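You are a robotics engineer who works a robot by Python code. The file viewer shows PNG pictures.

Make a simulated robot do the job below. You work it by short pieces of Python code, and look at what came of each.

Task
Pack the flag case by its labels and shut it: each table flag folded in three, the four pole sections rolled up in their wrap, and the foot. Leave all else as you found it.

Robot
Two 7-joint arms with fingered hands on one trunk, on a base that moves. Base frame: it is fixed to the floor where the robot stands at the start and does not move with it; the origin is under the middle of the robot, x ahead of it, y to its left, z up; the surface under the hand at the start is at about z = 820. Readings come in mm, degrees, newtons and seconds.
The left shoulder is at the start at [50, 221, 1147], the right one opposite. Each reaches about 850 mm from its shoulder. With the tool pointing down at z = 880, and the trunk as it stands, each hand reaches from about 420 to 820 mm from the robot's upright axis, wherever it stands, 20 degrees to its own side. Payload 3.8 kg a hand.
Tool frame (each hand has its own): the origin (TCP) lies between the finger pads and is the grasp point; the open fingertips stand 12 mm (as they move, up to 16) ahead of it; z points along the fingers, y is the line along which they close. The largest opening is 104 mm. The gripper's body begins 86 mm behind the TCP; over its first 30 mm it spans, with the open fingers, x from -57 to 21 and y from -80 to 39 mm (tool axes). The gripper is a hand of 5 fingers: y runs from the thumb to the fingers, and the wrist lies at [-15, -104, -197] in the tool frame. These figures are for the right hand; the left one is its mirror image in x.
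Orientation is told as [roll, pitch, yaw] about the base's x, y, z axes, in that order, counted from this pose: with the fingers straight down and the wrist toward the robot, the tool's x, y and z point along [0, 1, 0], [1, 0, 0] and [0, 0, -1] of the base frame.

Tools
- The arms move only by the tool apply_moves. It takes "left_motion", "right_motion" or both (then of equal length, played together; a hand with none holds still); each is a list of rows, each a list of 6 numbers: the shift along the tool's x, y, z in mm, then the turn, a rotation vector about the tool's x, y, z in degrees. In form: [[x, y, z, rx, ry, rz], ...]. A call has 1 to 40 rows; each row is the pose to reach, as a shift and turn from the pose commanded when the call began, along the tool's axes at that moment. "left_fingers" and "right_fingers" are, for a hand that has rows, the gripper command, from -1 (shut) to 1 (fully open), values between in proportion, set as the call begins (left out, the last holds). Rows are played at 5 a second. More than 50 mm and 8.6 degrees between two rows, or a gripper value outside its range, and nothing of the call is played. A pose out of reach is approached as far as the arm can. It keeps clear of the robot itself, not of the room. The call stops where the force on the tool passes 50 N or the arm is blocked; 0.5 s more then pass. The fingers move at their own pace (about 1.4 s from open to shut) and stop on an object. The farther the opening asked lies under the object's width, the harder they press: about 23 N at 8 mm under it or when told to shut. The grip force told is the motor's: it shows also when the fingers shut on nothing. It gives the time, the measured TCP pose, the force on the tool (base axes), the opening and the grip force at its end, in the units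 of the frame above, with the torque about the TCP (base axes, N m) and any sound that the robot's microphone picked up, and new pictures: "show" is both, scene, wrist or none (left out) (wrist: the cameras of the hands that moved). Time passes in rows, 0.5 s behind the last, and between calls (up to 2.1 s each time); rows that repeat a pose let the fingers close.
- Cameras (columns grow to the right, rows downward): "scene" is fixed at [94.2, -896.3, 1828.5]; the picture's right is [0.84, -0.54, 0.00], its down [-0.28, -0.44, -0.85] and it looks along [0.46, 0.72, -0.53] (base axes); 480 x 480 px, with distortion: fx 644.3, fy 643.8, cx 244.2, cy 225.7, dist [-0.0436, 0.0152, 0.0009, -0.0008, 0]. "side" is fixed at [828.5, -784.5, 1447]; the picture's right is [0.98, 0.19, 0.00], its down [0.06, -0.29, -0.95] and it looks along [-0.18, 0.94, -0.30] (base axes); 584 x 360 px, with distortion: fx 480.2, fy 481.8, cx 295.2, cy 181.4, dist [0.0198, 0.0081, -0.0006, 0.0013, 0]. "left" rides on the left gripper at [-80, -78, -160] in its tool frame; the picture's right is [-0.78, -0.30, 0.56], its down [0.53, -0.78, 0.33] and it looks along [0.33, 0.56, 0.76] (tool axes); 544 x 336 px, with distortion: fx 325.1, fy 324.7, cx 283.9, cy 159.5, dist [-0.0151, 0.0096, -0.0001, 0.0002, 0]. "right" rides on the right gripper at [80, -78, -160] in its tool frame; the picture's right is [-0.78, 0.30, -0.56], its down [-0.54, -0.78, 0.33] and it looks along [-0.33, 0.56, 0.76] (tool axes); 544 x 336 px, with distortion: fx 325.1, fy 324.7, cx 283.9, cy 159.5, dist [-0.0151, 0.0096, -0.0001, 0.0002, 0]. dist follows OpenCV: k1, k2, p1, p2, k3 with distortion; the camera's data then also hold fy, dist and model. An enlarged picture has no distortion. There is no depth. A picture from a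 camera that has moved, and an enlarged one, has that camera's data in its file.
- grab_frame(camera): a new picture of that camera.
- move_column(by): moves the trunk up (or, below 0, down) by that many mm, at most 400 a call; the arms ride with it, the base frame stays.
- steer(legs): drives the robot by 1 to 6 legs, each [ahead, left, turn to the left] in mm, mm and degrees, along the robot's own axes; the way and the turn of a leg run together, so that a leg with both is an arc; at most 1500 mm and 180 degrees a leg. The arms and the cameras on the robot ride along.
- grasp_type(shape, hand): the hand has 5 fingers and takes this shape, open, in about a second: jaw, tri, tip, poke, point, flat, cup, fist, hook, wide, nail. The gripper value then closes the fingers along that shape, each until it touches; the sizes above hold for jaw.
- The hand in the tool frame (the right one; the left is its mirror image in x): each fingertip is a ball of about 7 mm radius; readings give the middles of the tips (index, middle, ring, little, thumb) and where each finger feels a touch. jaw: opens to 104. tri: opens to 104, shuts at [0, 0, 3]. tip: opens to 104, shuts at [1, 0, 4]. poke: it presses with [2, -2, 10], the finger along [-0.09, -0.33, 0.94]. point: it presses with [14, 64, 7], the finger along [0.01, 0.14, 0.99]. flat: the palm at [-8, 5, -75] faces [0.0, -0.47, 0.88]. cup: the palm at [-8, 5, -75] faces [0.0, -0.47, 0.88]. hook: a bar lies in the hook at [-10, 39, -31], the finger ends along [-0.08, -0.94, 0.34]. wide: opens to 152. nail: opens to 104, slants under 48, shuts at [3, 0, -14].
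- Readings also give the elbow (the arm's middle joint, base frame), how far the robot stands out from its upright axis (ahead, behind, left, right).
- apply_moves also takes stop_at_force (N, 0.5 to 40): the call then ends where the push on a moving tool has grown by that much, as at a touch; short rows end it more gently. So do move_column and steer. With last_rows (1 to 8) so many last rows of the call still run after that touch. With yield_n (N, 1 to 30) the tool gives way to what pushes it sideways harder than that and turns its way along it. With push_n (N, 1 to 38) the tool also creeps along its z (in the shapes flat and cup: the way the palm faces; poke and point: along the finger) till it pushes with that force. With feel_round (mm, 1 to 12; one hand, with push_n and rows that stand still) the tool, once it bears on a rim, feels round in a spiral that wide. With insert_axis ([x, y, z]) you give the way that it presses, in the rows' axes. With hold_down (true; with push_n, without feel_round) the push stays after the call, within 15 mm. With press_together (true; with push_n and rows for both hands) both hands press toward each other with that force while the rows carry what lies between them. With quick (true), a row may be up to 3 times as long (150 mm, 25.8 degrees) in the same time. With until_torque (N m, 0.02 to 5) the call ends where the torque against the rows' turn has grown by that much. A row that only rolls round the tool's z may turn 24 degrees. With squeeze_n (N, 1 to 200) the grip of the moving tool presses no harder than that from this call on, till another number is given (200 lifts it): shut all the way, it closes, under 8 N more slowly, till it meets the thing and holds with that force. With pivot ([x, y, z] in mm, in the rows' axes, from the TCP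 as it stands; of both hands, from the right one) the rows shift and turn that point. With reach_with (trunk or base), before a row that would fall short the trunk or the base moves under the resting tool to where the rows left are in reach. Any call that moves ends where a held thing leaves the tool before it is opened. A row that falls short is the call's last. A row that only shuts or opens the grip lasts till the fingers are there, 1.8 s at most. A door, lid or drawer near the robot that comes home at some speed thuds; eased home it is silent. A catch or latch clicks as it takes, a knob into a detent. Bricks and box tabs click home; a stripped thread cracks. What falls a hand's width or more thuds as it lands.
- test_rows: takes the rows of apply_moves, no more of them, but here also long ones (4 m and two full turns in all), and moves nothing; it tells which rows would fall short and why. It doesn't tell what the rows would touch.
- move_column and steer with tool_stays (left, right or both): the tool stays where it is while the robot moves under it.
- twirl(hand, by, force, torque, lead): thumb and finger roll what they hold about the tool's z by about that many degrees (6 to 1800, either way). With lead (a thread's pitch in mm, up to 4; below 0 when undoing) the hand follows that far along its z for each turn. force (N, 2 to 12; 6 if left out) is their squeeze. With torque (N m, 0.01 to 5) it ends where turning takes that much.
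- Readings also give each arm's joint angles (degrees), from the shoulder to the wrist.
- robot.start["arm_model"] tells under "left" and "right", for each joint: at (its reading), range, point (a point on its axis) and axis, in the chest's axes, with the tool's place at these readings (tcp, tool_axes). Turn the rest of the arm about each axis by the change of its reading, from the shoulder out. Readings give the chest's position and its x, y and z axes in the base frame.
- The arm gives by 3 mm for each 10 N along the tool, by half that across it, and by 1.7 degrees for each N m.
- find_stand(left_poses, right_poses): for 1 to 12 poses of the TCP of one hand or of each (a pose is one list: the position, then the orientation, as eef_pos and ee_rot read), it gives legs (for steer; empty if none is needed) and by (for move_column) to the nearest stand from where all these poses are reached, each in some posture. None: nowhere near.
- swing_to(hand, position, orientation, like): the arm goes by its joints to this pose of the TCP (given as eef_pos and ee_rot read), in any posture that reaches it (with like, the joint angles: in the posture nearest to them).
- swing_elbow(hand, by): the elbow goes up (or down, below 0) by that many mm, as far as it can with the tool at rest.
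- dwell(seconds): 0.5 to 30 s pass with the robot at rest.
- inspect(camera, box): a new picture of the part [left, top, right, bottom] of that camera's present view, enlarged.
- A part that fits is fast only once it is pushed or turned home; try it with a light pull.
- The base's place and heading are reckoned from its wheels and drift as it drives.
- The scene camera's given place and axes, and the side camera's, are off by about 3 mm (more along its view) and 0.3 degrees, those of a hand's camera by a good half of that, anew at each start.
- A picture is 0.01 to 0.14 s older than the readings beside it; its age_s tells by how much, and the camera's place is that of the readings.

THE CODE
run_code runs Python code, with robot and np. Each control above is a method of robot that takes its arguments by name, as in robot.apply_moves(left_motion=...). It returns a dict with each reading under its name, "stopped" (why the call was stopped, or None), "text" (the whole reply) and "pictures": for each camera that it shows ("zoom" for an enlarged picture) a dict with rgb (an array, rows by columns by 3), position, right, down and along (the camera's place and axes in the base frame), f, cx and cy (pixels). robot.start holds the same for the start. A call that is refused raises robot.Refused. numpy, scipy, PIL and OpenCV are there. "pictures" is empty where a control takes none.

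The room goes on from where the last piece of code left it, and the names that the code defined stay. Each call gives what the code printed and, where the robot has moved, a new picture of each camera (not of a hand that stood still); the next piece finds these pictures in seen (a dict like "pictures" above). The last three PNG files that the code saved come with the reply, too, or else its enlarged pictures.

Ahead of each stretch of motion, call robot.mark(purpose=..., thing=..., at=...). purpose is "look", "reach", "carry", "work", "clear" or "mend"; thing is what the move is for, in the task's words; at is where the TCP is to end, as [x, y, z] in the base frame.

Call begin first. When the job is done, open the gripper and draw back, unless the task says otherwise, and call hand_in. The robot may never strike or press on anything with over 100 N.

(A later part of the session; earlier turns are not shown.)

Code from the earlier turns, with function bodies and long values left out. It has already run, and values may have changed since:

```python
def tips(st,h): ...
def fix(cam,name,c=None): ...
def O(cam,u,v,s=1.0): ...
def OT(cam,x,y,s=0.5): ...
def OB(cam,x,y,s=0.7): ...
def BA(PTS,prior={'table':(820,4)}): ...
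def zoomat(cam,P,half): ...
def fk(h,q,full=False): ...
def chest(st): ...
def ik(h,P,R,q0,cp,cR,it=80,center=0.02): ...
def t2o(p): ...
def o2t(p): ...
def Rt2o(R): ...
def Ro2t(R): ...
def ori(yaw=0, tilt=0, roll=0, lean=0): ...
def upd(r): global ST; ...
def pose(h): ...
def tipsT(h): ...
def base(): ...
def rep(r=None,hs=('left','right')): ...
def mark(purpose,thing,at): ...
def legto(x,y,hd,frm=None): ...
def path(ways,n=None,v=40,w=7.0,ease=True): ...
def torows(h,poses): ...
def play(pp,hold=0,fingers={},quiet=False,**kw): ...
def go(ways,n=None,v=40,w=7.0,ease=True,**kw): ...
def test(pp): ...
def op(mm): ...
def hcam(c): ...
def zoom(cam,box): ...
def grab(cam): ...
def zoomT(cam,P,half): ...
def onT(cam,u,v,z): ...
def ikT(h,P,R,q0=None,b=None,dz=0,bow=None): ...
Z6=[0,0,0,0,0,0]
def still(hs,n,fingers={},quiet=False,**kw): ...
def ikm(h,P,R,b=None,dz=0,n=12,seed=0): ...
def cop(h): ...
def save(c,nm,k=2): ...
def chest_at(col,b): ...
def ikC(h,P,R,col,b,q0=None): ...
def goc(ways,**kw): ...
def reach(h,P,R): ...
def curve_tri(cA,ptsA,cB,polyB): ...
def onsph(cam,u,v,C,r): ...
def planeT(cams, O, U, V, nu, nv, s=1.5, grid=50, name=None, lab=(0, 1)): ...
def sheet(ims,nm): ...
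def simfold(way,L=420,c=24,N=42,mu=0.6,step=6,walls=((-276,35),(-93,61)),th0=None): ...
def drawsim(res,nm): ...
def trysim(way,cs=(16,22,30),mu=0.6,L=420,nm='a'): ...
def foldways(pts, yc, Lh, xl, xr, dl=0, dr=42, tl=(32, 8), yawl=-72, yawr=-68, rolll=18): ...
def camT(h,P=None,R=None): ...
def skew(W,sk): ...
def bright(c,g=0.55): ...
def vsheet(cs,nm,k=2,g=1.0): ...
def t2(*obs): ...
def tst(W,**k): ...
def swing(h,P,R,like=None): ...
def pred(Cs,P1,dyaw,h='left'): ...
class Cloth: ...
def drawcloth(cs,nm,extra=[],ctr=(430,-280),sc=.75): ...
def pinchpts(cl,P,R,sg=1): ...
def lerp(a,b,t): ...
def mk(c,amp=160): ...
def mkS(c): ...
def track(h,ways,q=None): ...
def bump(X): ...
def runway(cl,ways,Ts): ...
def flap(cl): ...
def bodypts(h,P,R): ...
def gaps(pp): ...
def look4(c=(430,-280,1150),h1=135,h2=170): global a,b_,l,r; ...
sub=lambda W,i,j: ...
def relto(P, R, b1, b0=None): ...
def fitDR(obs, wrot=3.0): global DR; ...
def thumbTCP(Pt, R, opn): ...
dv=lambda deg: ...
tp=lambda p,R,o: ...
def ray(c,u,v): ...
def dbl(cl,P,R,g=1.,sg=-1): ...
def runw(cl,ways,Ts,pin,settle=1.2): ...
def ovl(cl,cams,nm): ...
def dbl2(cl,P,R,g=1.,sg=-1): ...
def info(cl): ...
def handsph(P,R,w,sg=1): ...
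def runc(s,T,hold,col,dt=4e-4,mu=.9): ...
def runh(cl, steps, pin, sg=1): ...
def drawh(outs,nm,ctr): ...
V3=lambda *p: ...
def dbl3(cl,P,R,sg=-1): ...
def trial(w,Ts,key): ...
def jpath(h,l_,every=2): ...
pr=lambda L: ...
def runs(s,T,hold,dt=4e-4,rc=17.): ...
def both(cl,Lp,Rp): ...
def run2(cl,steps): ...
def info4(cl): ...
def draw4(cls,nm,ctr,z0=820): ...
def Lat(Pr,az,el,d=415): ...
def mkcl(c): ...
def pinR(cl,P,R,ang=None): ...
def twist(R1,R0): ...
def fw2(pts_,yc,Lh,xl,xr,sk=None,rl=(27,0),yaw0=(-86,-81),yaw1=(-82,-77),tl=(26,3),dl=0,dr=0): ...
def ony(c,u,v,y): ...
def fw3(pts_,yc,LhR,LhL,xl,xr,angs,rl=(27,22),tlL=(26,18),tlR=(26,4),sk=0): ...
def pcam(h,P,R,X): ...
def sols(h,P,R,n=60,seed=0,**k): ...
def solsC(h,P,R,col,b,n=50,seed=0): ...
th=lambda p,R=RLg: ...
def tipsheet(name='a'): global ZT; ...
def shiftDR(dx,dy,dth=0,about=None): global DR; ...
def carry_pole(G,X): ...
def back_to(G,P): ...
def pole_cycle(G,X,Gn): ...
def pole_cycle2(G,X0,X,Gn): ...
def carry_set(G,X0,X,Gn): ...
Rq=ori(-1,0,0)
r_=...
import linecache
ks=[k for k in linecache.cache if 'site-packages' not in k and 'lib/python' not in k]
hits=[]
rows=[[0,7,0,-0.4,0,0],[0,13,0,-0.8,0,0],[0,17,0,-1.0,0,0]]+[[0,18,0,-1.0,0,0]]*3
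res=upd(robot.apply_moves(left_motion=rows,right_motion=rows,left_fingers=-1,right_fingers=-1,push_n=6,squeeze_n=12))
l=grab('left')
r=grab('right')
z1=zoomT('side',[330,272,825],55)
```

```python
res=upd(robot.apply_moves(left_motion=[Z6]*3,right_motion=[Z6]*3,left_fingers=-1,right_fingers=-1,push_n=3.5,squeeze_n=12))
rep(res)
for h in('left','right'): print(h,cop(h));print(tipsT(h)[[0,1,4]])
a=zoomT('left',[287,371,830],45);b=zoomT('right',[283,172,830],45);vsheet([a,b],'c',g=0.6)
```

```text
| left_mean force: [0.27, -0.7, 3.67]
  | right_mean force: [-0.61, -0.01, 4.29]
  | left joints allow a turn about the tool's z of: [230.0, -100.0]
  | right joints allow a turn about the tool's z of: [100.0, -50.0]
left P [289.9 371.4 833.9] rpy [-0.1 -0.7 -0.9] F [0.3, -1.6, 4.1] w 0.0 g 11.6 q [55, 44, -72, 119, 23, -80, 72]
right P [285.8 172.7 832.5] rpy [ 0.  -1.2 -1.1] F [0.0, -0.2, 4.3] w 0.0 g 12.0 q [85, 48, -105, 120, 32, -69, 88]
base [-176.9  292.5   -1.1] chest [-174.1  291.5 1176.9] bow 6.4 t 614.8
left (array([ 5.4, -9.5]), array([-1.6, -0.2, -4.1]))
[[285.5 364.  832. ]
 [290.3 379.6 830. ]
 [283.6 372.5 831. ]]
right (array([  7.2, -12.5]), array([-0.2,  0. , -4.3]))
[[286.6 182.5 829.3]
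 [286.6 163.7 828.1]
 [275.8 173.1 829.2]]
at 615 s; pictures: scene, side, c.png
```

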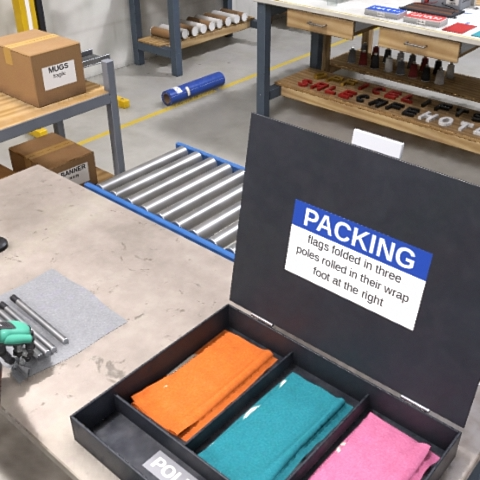

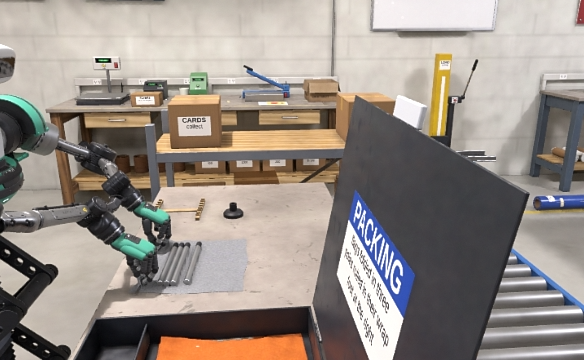

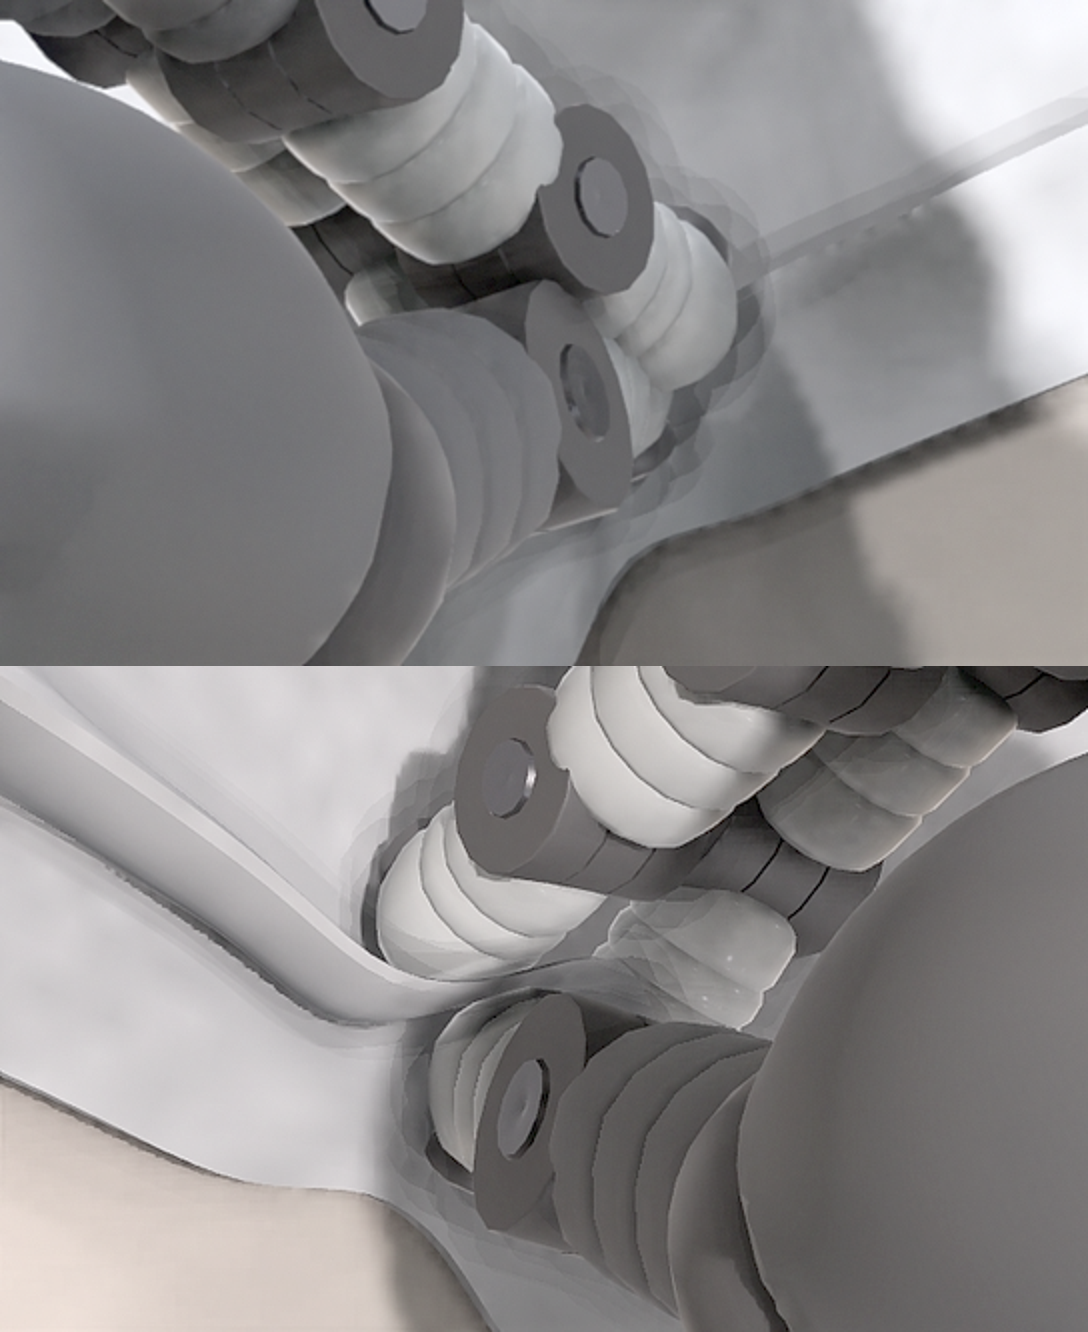

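```python
mark('work','wrap',[294,272,849])
r_=goc({'left':[([295,371.4,849],Rq)],'right':[([292,172.7,849],Rq)]},n=3,hold=1)
for h in('left','right'): print(tipsT(h)[[0,1,4]])
l=grab('left');r=grab('right');vsheet([l,r],'c',g=0.7)
z1=zoomT('side',[330,272,825],55);save(z1,'a',2)
a=zoomT('left',[290,371,835],55);save(a,'b',2)
```

```text
| left joints allow a turn about the tool's z of: [230.0, -100.0]
  | right joints allow a turn about the tool's z of: [110.0, -220.0]
left P [294.7 370.6 845.4] rpy [ 0.   0.  -0.9] F [0.6, -0.2, 0.4] w 0.0 g 12.1 q [56, 43, -71, 119, 26, -82, 71]
right P [292.  172.4 848. ] rpy [ 0.   0.3 -1. ] F [0.7, 0.2, -0.3] w 0.0 g 12.3 q [87, 49, -103, 120, 36, -69, 85]
base [-176.9  292.5   -1.1] chest [-174.2  292.7 1177.7] bow 6.5 t 615.9
[[290.3 363.2 843.5]
 [295.  378.8 841.5]
 [288.4 371.7 842.6]]
[[292.7 182.3 844.8]
 [292.7 163.5 843.6]
 [281.9 172.9 845. ]]
at 616 s; pictures: scene, right, left, side, c.png, a.png, b.png
```

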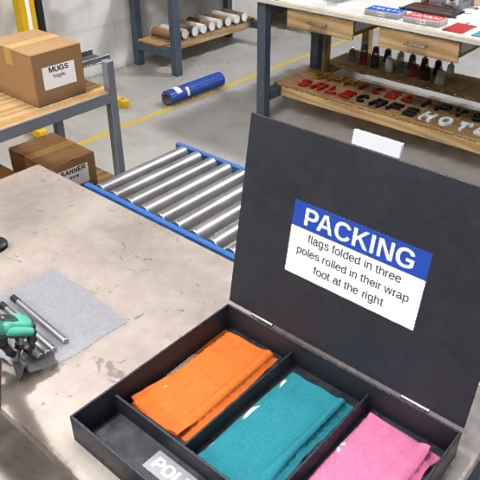

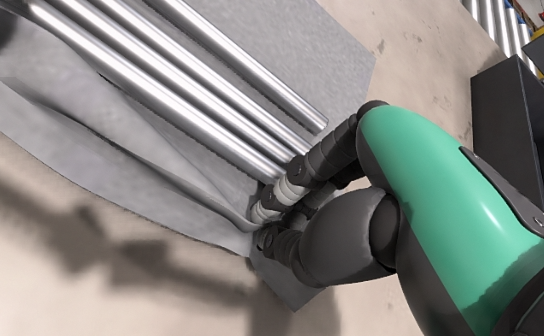

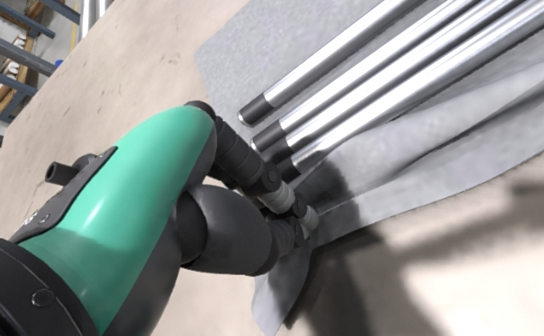

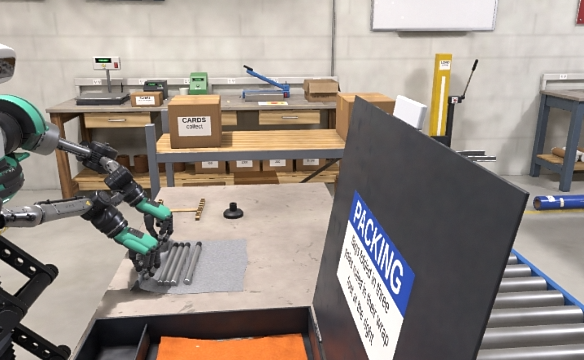

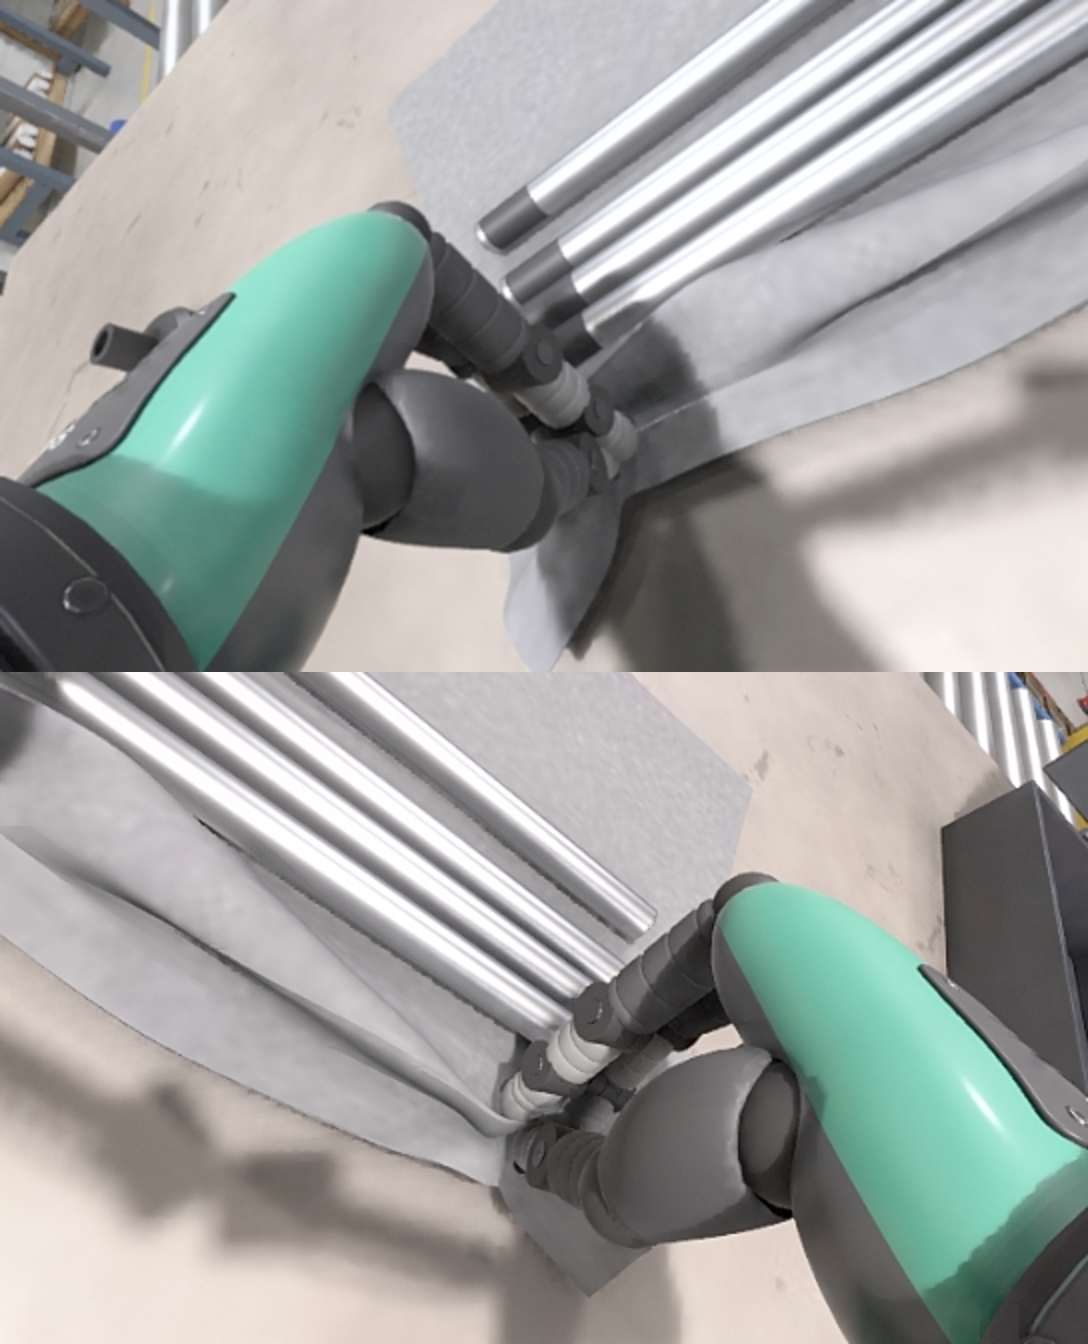

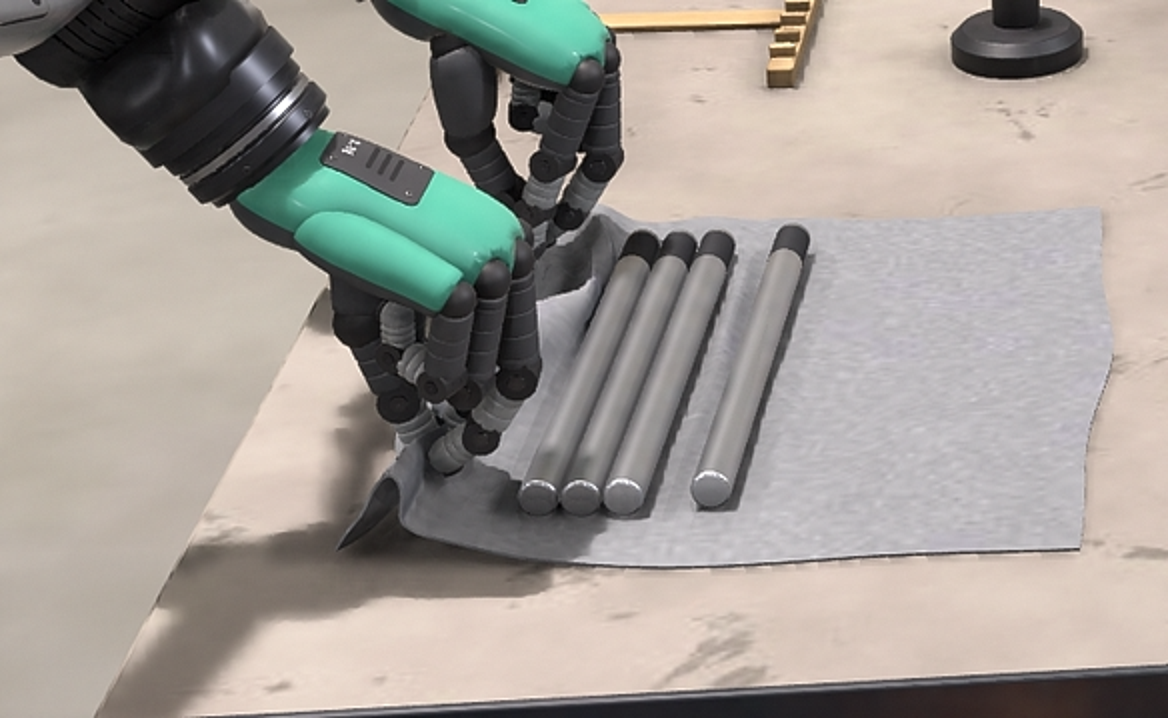

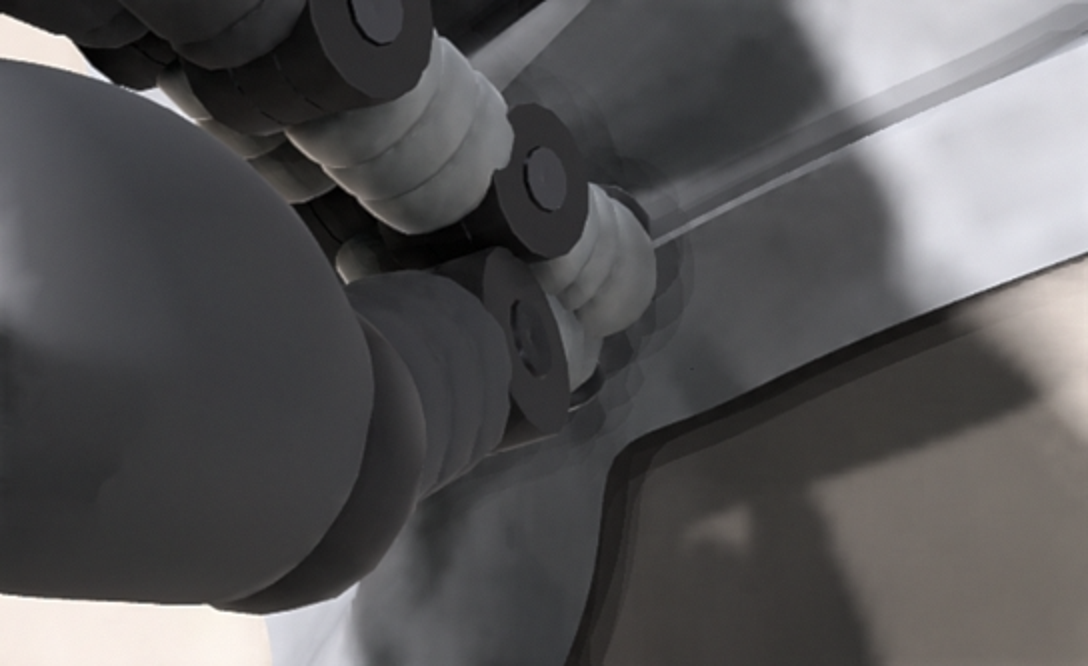

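```python
mark('work','wrap',[366,272,853])
def WW(pts,dl=2.0,dr=-1.5):
    return {'left':[([x+dl,371,z],ori(-1,t,0)) for x,z,t in pts],'right':[([x+dr,172.5,z],ori(-1,t,0)) for x,z,t in pts]}
W=WW([(305,859,-3),(322,864,-7),(346,859,-11),(364,854,-14)])
print(gaps(path(W)))
r_=goc(W,v=14,hold=1)
for h in('left','right'): print(tipsT(h)[[0,1,4]])
l=grab('left');r=grab('right');vsheet([l,r],'c',g=0.7)
z1=zoomT('side',[360,272,825],55);save(z1,'a',2)
z2=zoomT('scene',[370,230,825],60);save(z2,'b',2)
```

```text
[-10, -9, -9, -9, -9]
  | left joints allow a turn about the tool's z of: [110.0, -100.0]
  | right joints allow a turn about the tool's z of: [110.0, -110.0]
left P [365.4 370.3 854.5] rpy [ 0.  13.9 -1.1] F [0.1, 0.5, 0.1] w 0.0 g 11.6 q [64, 32, -65, 93, 45, -83, 54]
right P [363.1 172.3 852.6] rpy [ 0.  13.8 -1.1] F [-1.0, -0.1, -1.1] w 0.0 g 11.6 q [90, 38, -98, 94, 63, -66, 64]
base [-176.9  292.5   -1.1] chest [-172.6  292.4 1178.6] bow 6.4 t 618.2
[[360.6 362.9 853.7]
 [364.8 378.6 850.7]
 [358.6 371.5 853.3]]
[[363.1 182.2 849.3]
 [362.7 163.4 848.1]
 [352.5 172.8 852. ]]
at 618 s; pictures: scene, right, left, side, c.png, a.png, b.png
```

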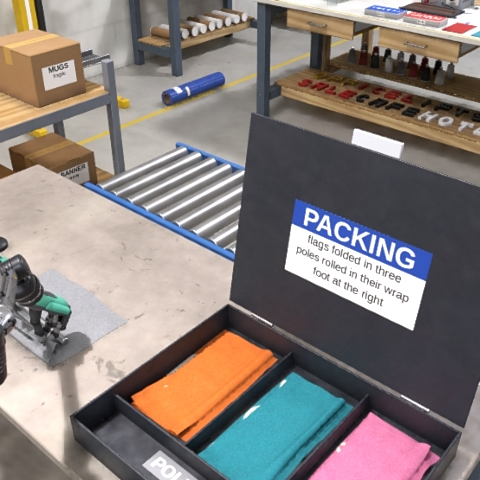

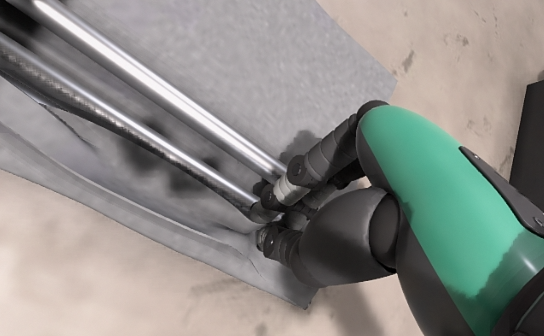

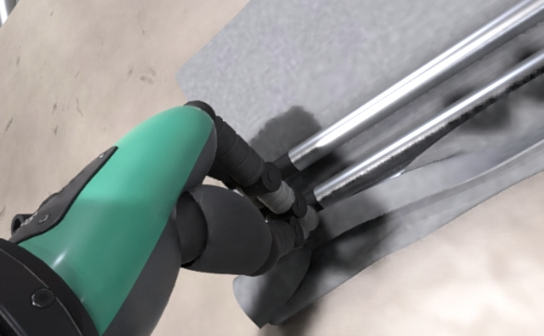

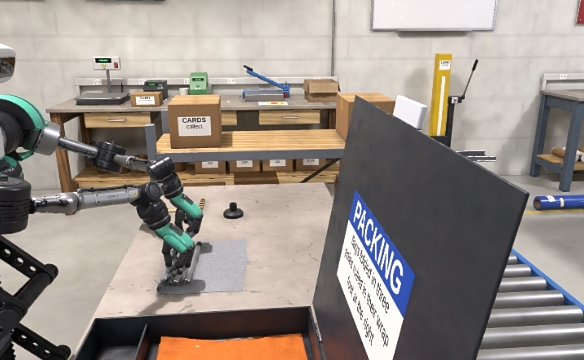

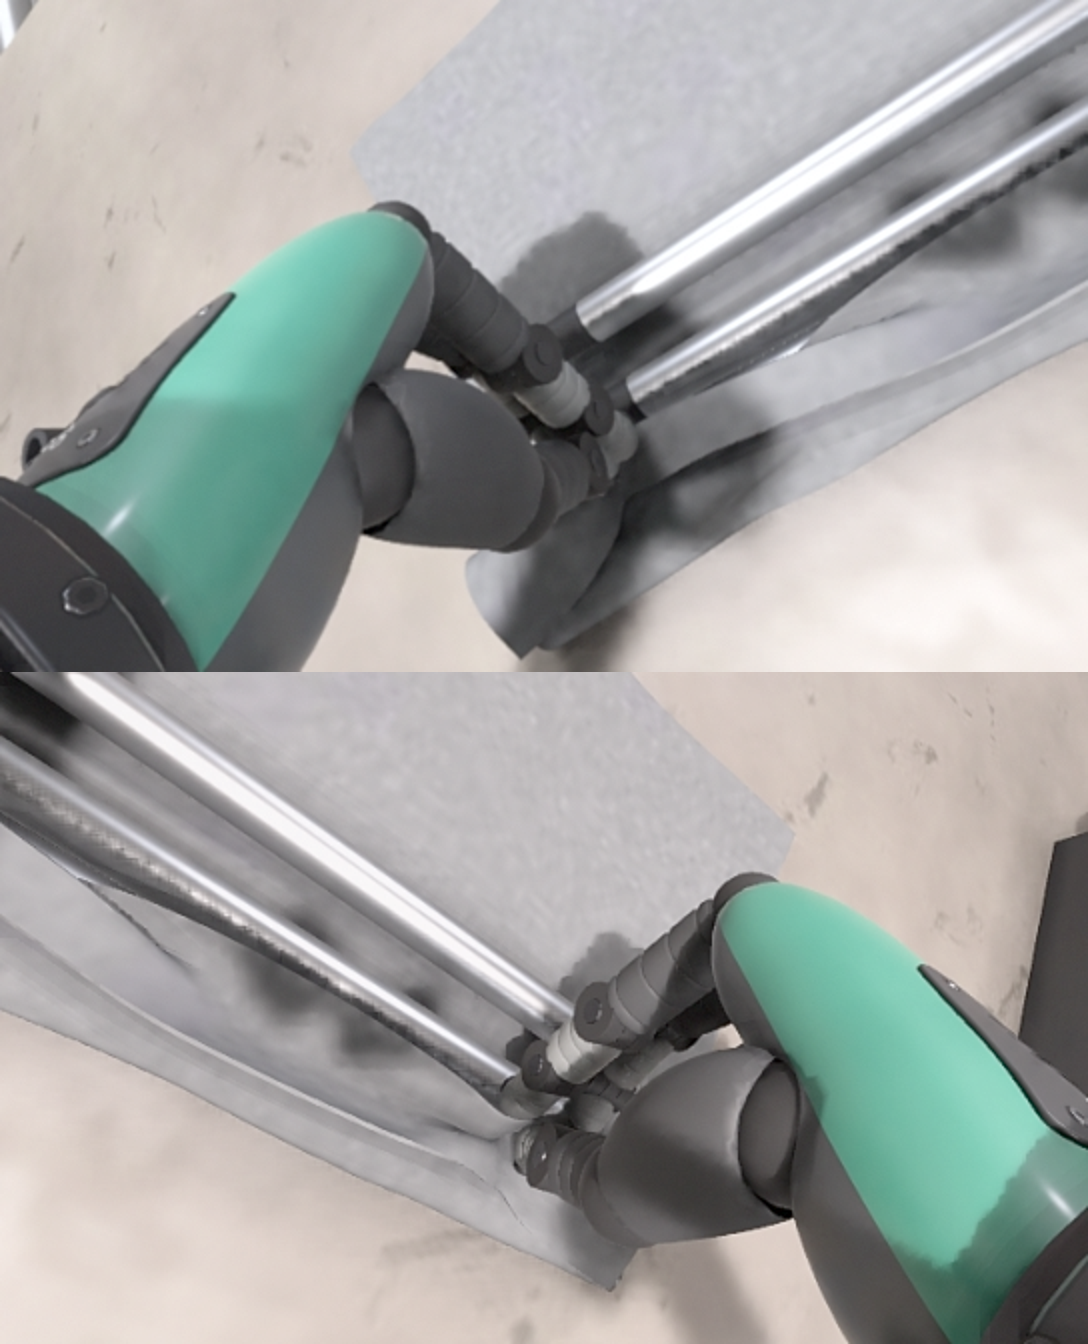

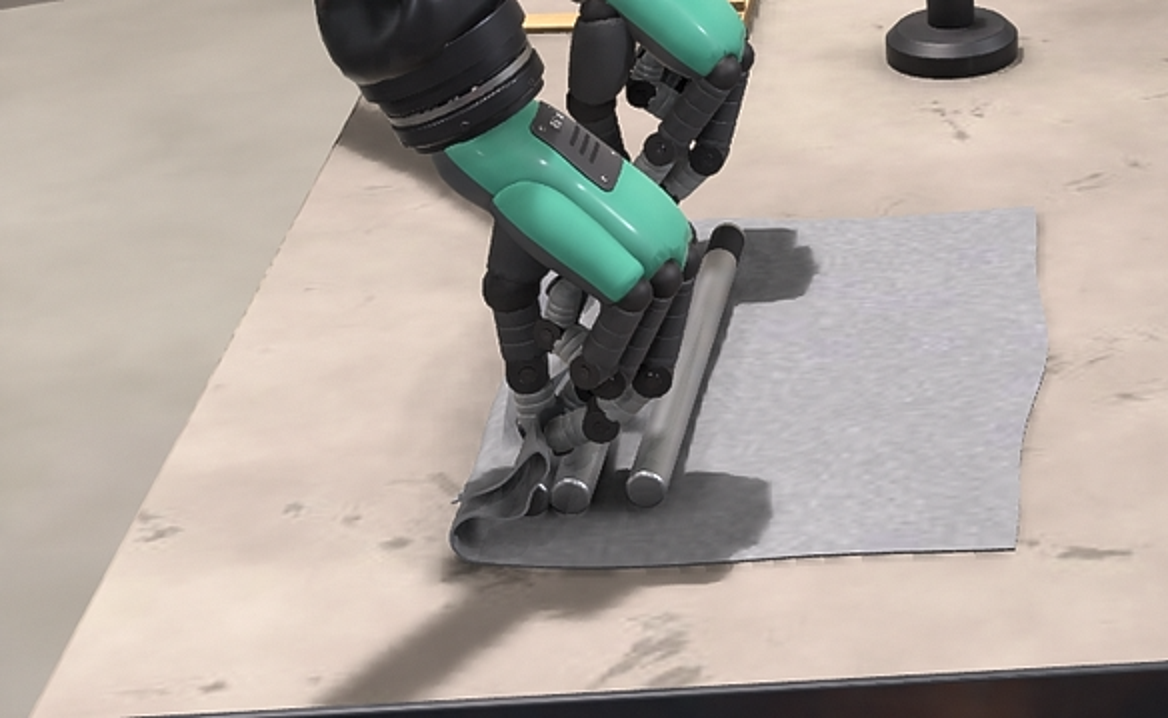

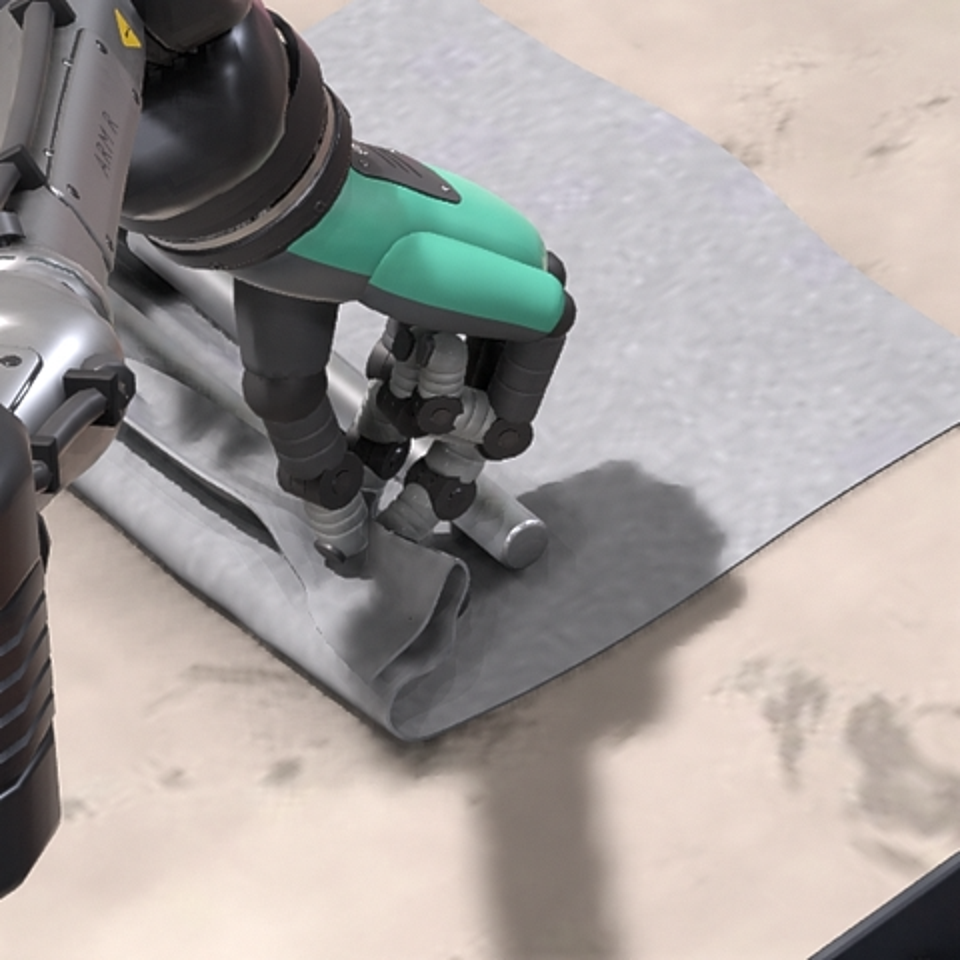

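```python
mark('work','wrap',[403,272,852])
W=WW([(384,853.5,-17),(403,852.5,-20)],dl=1.5,dr=-0.5)
r_=goc(W,v=9,hold=1)
for h in('left','right'): print(tipsT(h)[[0,1,4]])
l=grab('left');r=grab('right');vsheet([l,r],'c',g=0.7)
z1=zoomT('side',[380,272,825],55);save(z1,'a',2)
z2=zoomT('scene',[390,200,825],50);save(z2,'b',2)
```

```text
| left joints allow a turn about the tool's z of: [80.0, -70.0]
  | right joints allow a turn about the tool's z of: [70.0, -80.0]
left P [405.4 372.3 852.2] rpy [ 0.2 19.9 -1.1] F [-0.7, -0.1, 0.3] w 0.0 g 11.6 q [69, 24, -66, 75, 51, -83, 44]
right P [401.5 171.5 853. ] rpy [-0.2 19.7 -1.1] F [0.1, 0.1, 0.1] w 0.0 g 11.6 q [89, 29, -96, 76, 72, -68, 51]
base [-176.9  292.5   -1.1] chest [-172.7  292.7 1178.9] bow 6.4 t 620.2
[[401.2 364.2 851.1]
 [404.4 380.6 848.5]
 [398.6 373.5 851.7]]
[[401.2 181.4 849.8]
 [400.7 162.6 848.6]
 [391.  172.  853.5]]
at 620 s; pictures: scene, right, left, side, c.png, a.png, b.png
```

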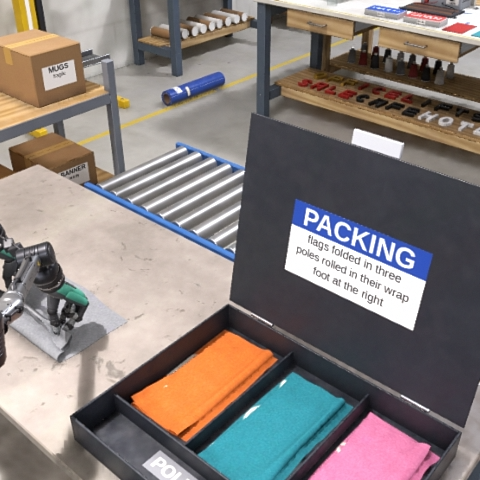

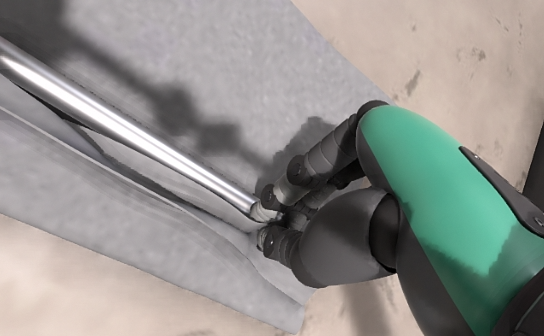

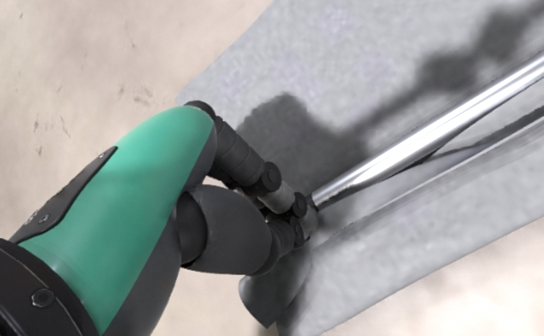

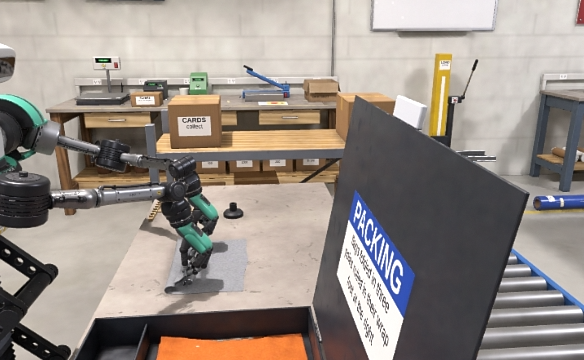

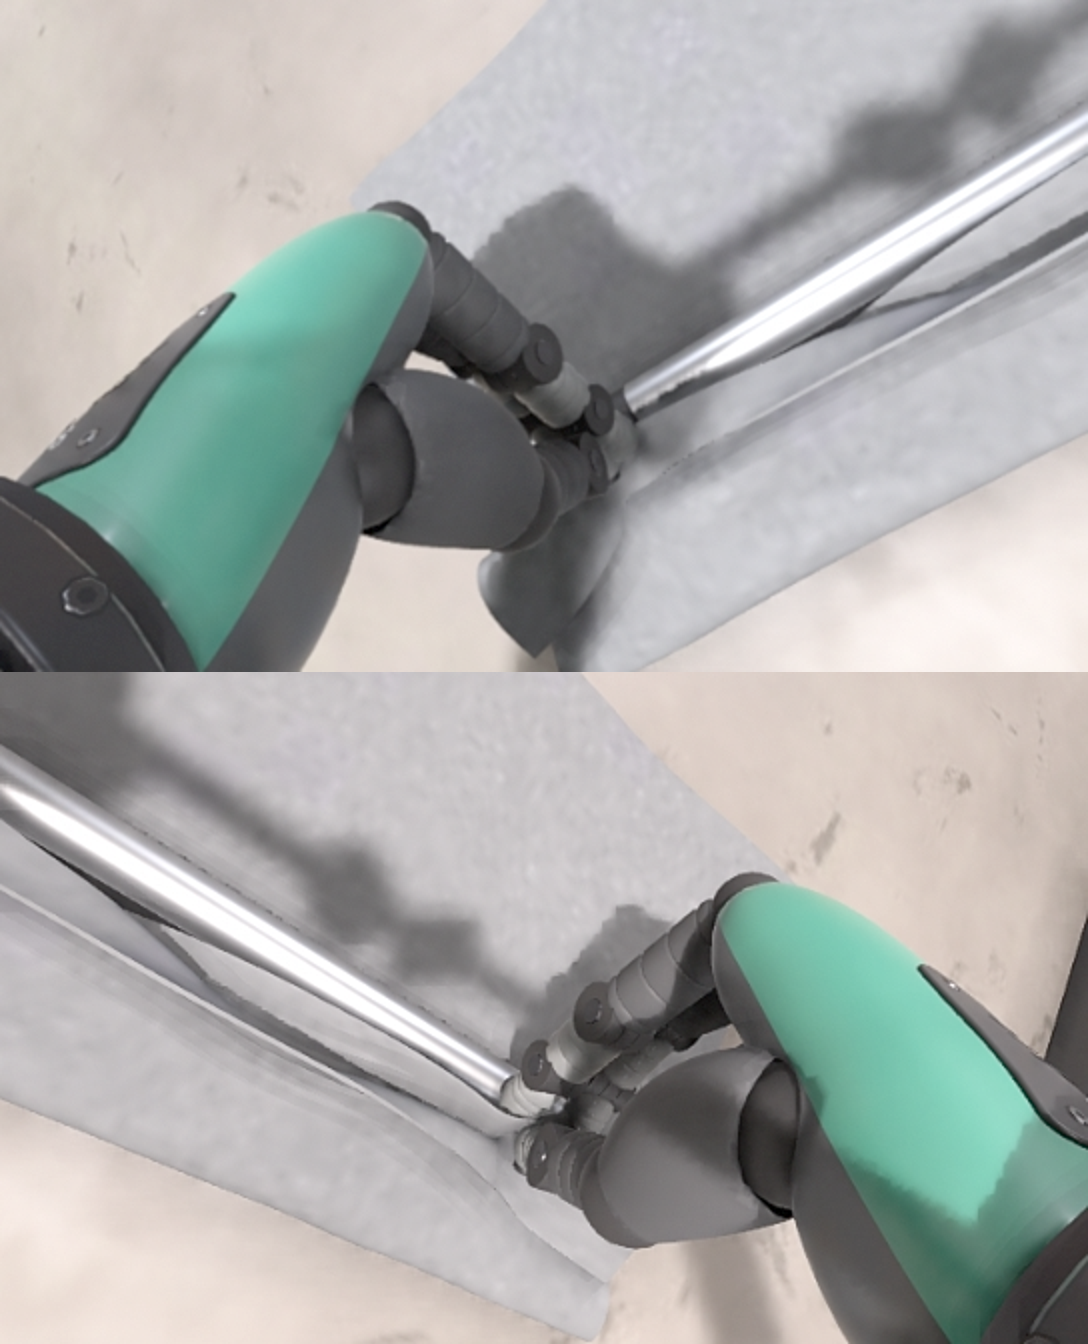

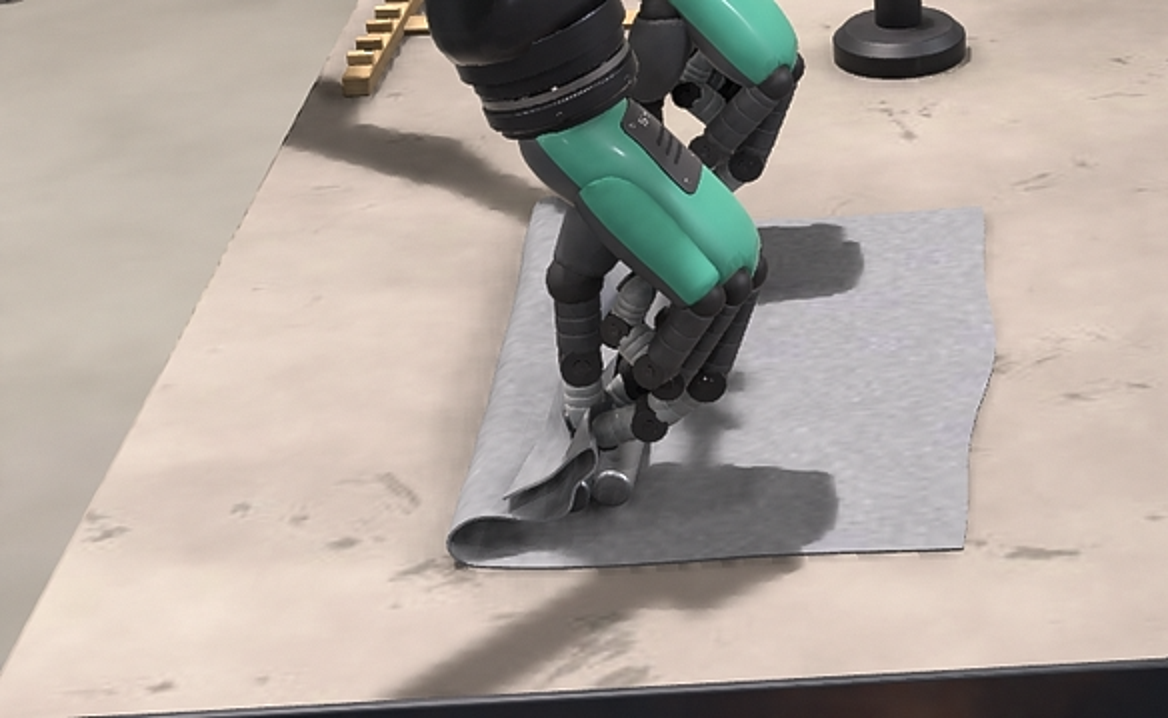

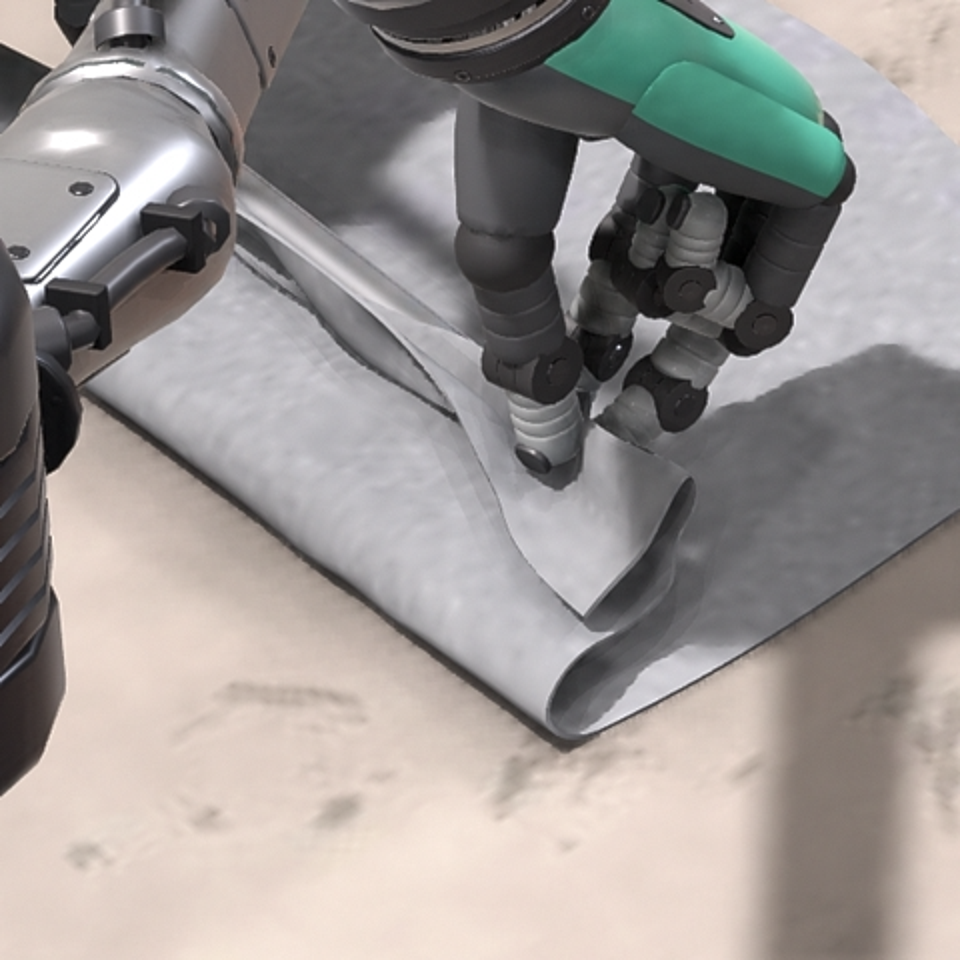

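```python
mark('work','wrap',[445,272,853])
W=WW([(415,853.5,-14),(430,853.5,-6),(446,853,-2)],dl=1.5,dr=-0.5)
r_=goc(W,n=6,fingers={'left':op(20),'right':op(20)},quiet=True)
if r_ and not r_['stopped']:
    mark('reach','wrap',[516,272,853])
    W=WW([(475,860,0),(516,853,0)],dl=0,dr=0)
    r_=goc(W,v=25,fingers={'left':op(37),'right':op(37)})
l=grab('left');r=grab('right');vsheet([l,r],'c',g=0.8)
z1=zoomT('side',[420,272,825],55);save(z1,'a',2)
z2=zoomT('scene',[420,220,825],65);save(z2,'b',2)
```

```text
| left joints allow a turn about the tool's z of: [60.0, -50.0]
  | right joints allow a turn about the tool's z of: [50.0, -50.0]
left P [517.  372.4 853.7] rpy [-0.1 -0.1 -1.1] F [-0.4, 0.3, -0.5] w 35.2 g 0.0 q [71, 17, -66, 59, 37, -62, 42]
right P [517.8 171.2 855.3] rpy [ 0.1 -0.3 -1.1] F [0.8, -0.1, -0.3] w 38.8 g 0.1 q [87, 21, -96, 59, 58, -50, 52]
base [-176.9  292.5   -1.1] chest [-173.8  291.4 1178.2] bow 6.5 t 623.4
at 623 s; pictures: scene, right, left, side, c.png, a.png, b.png
```

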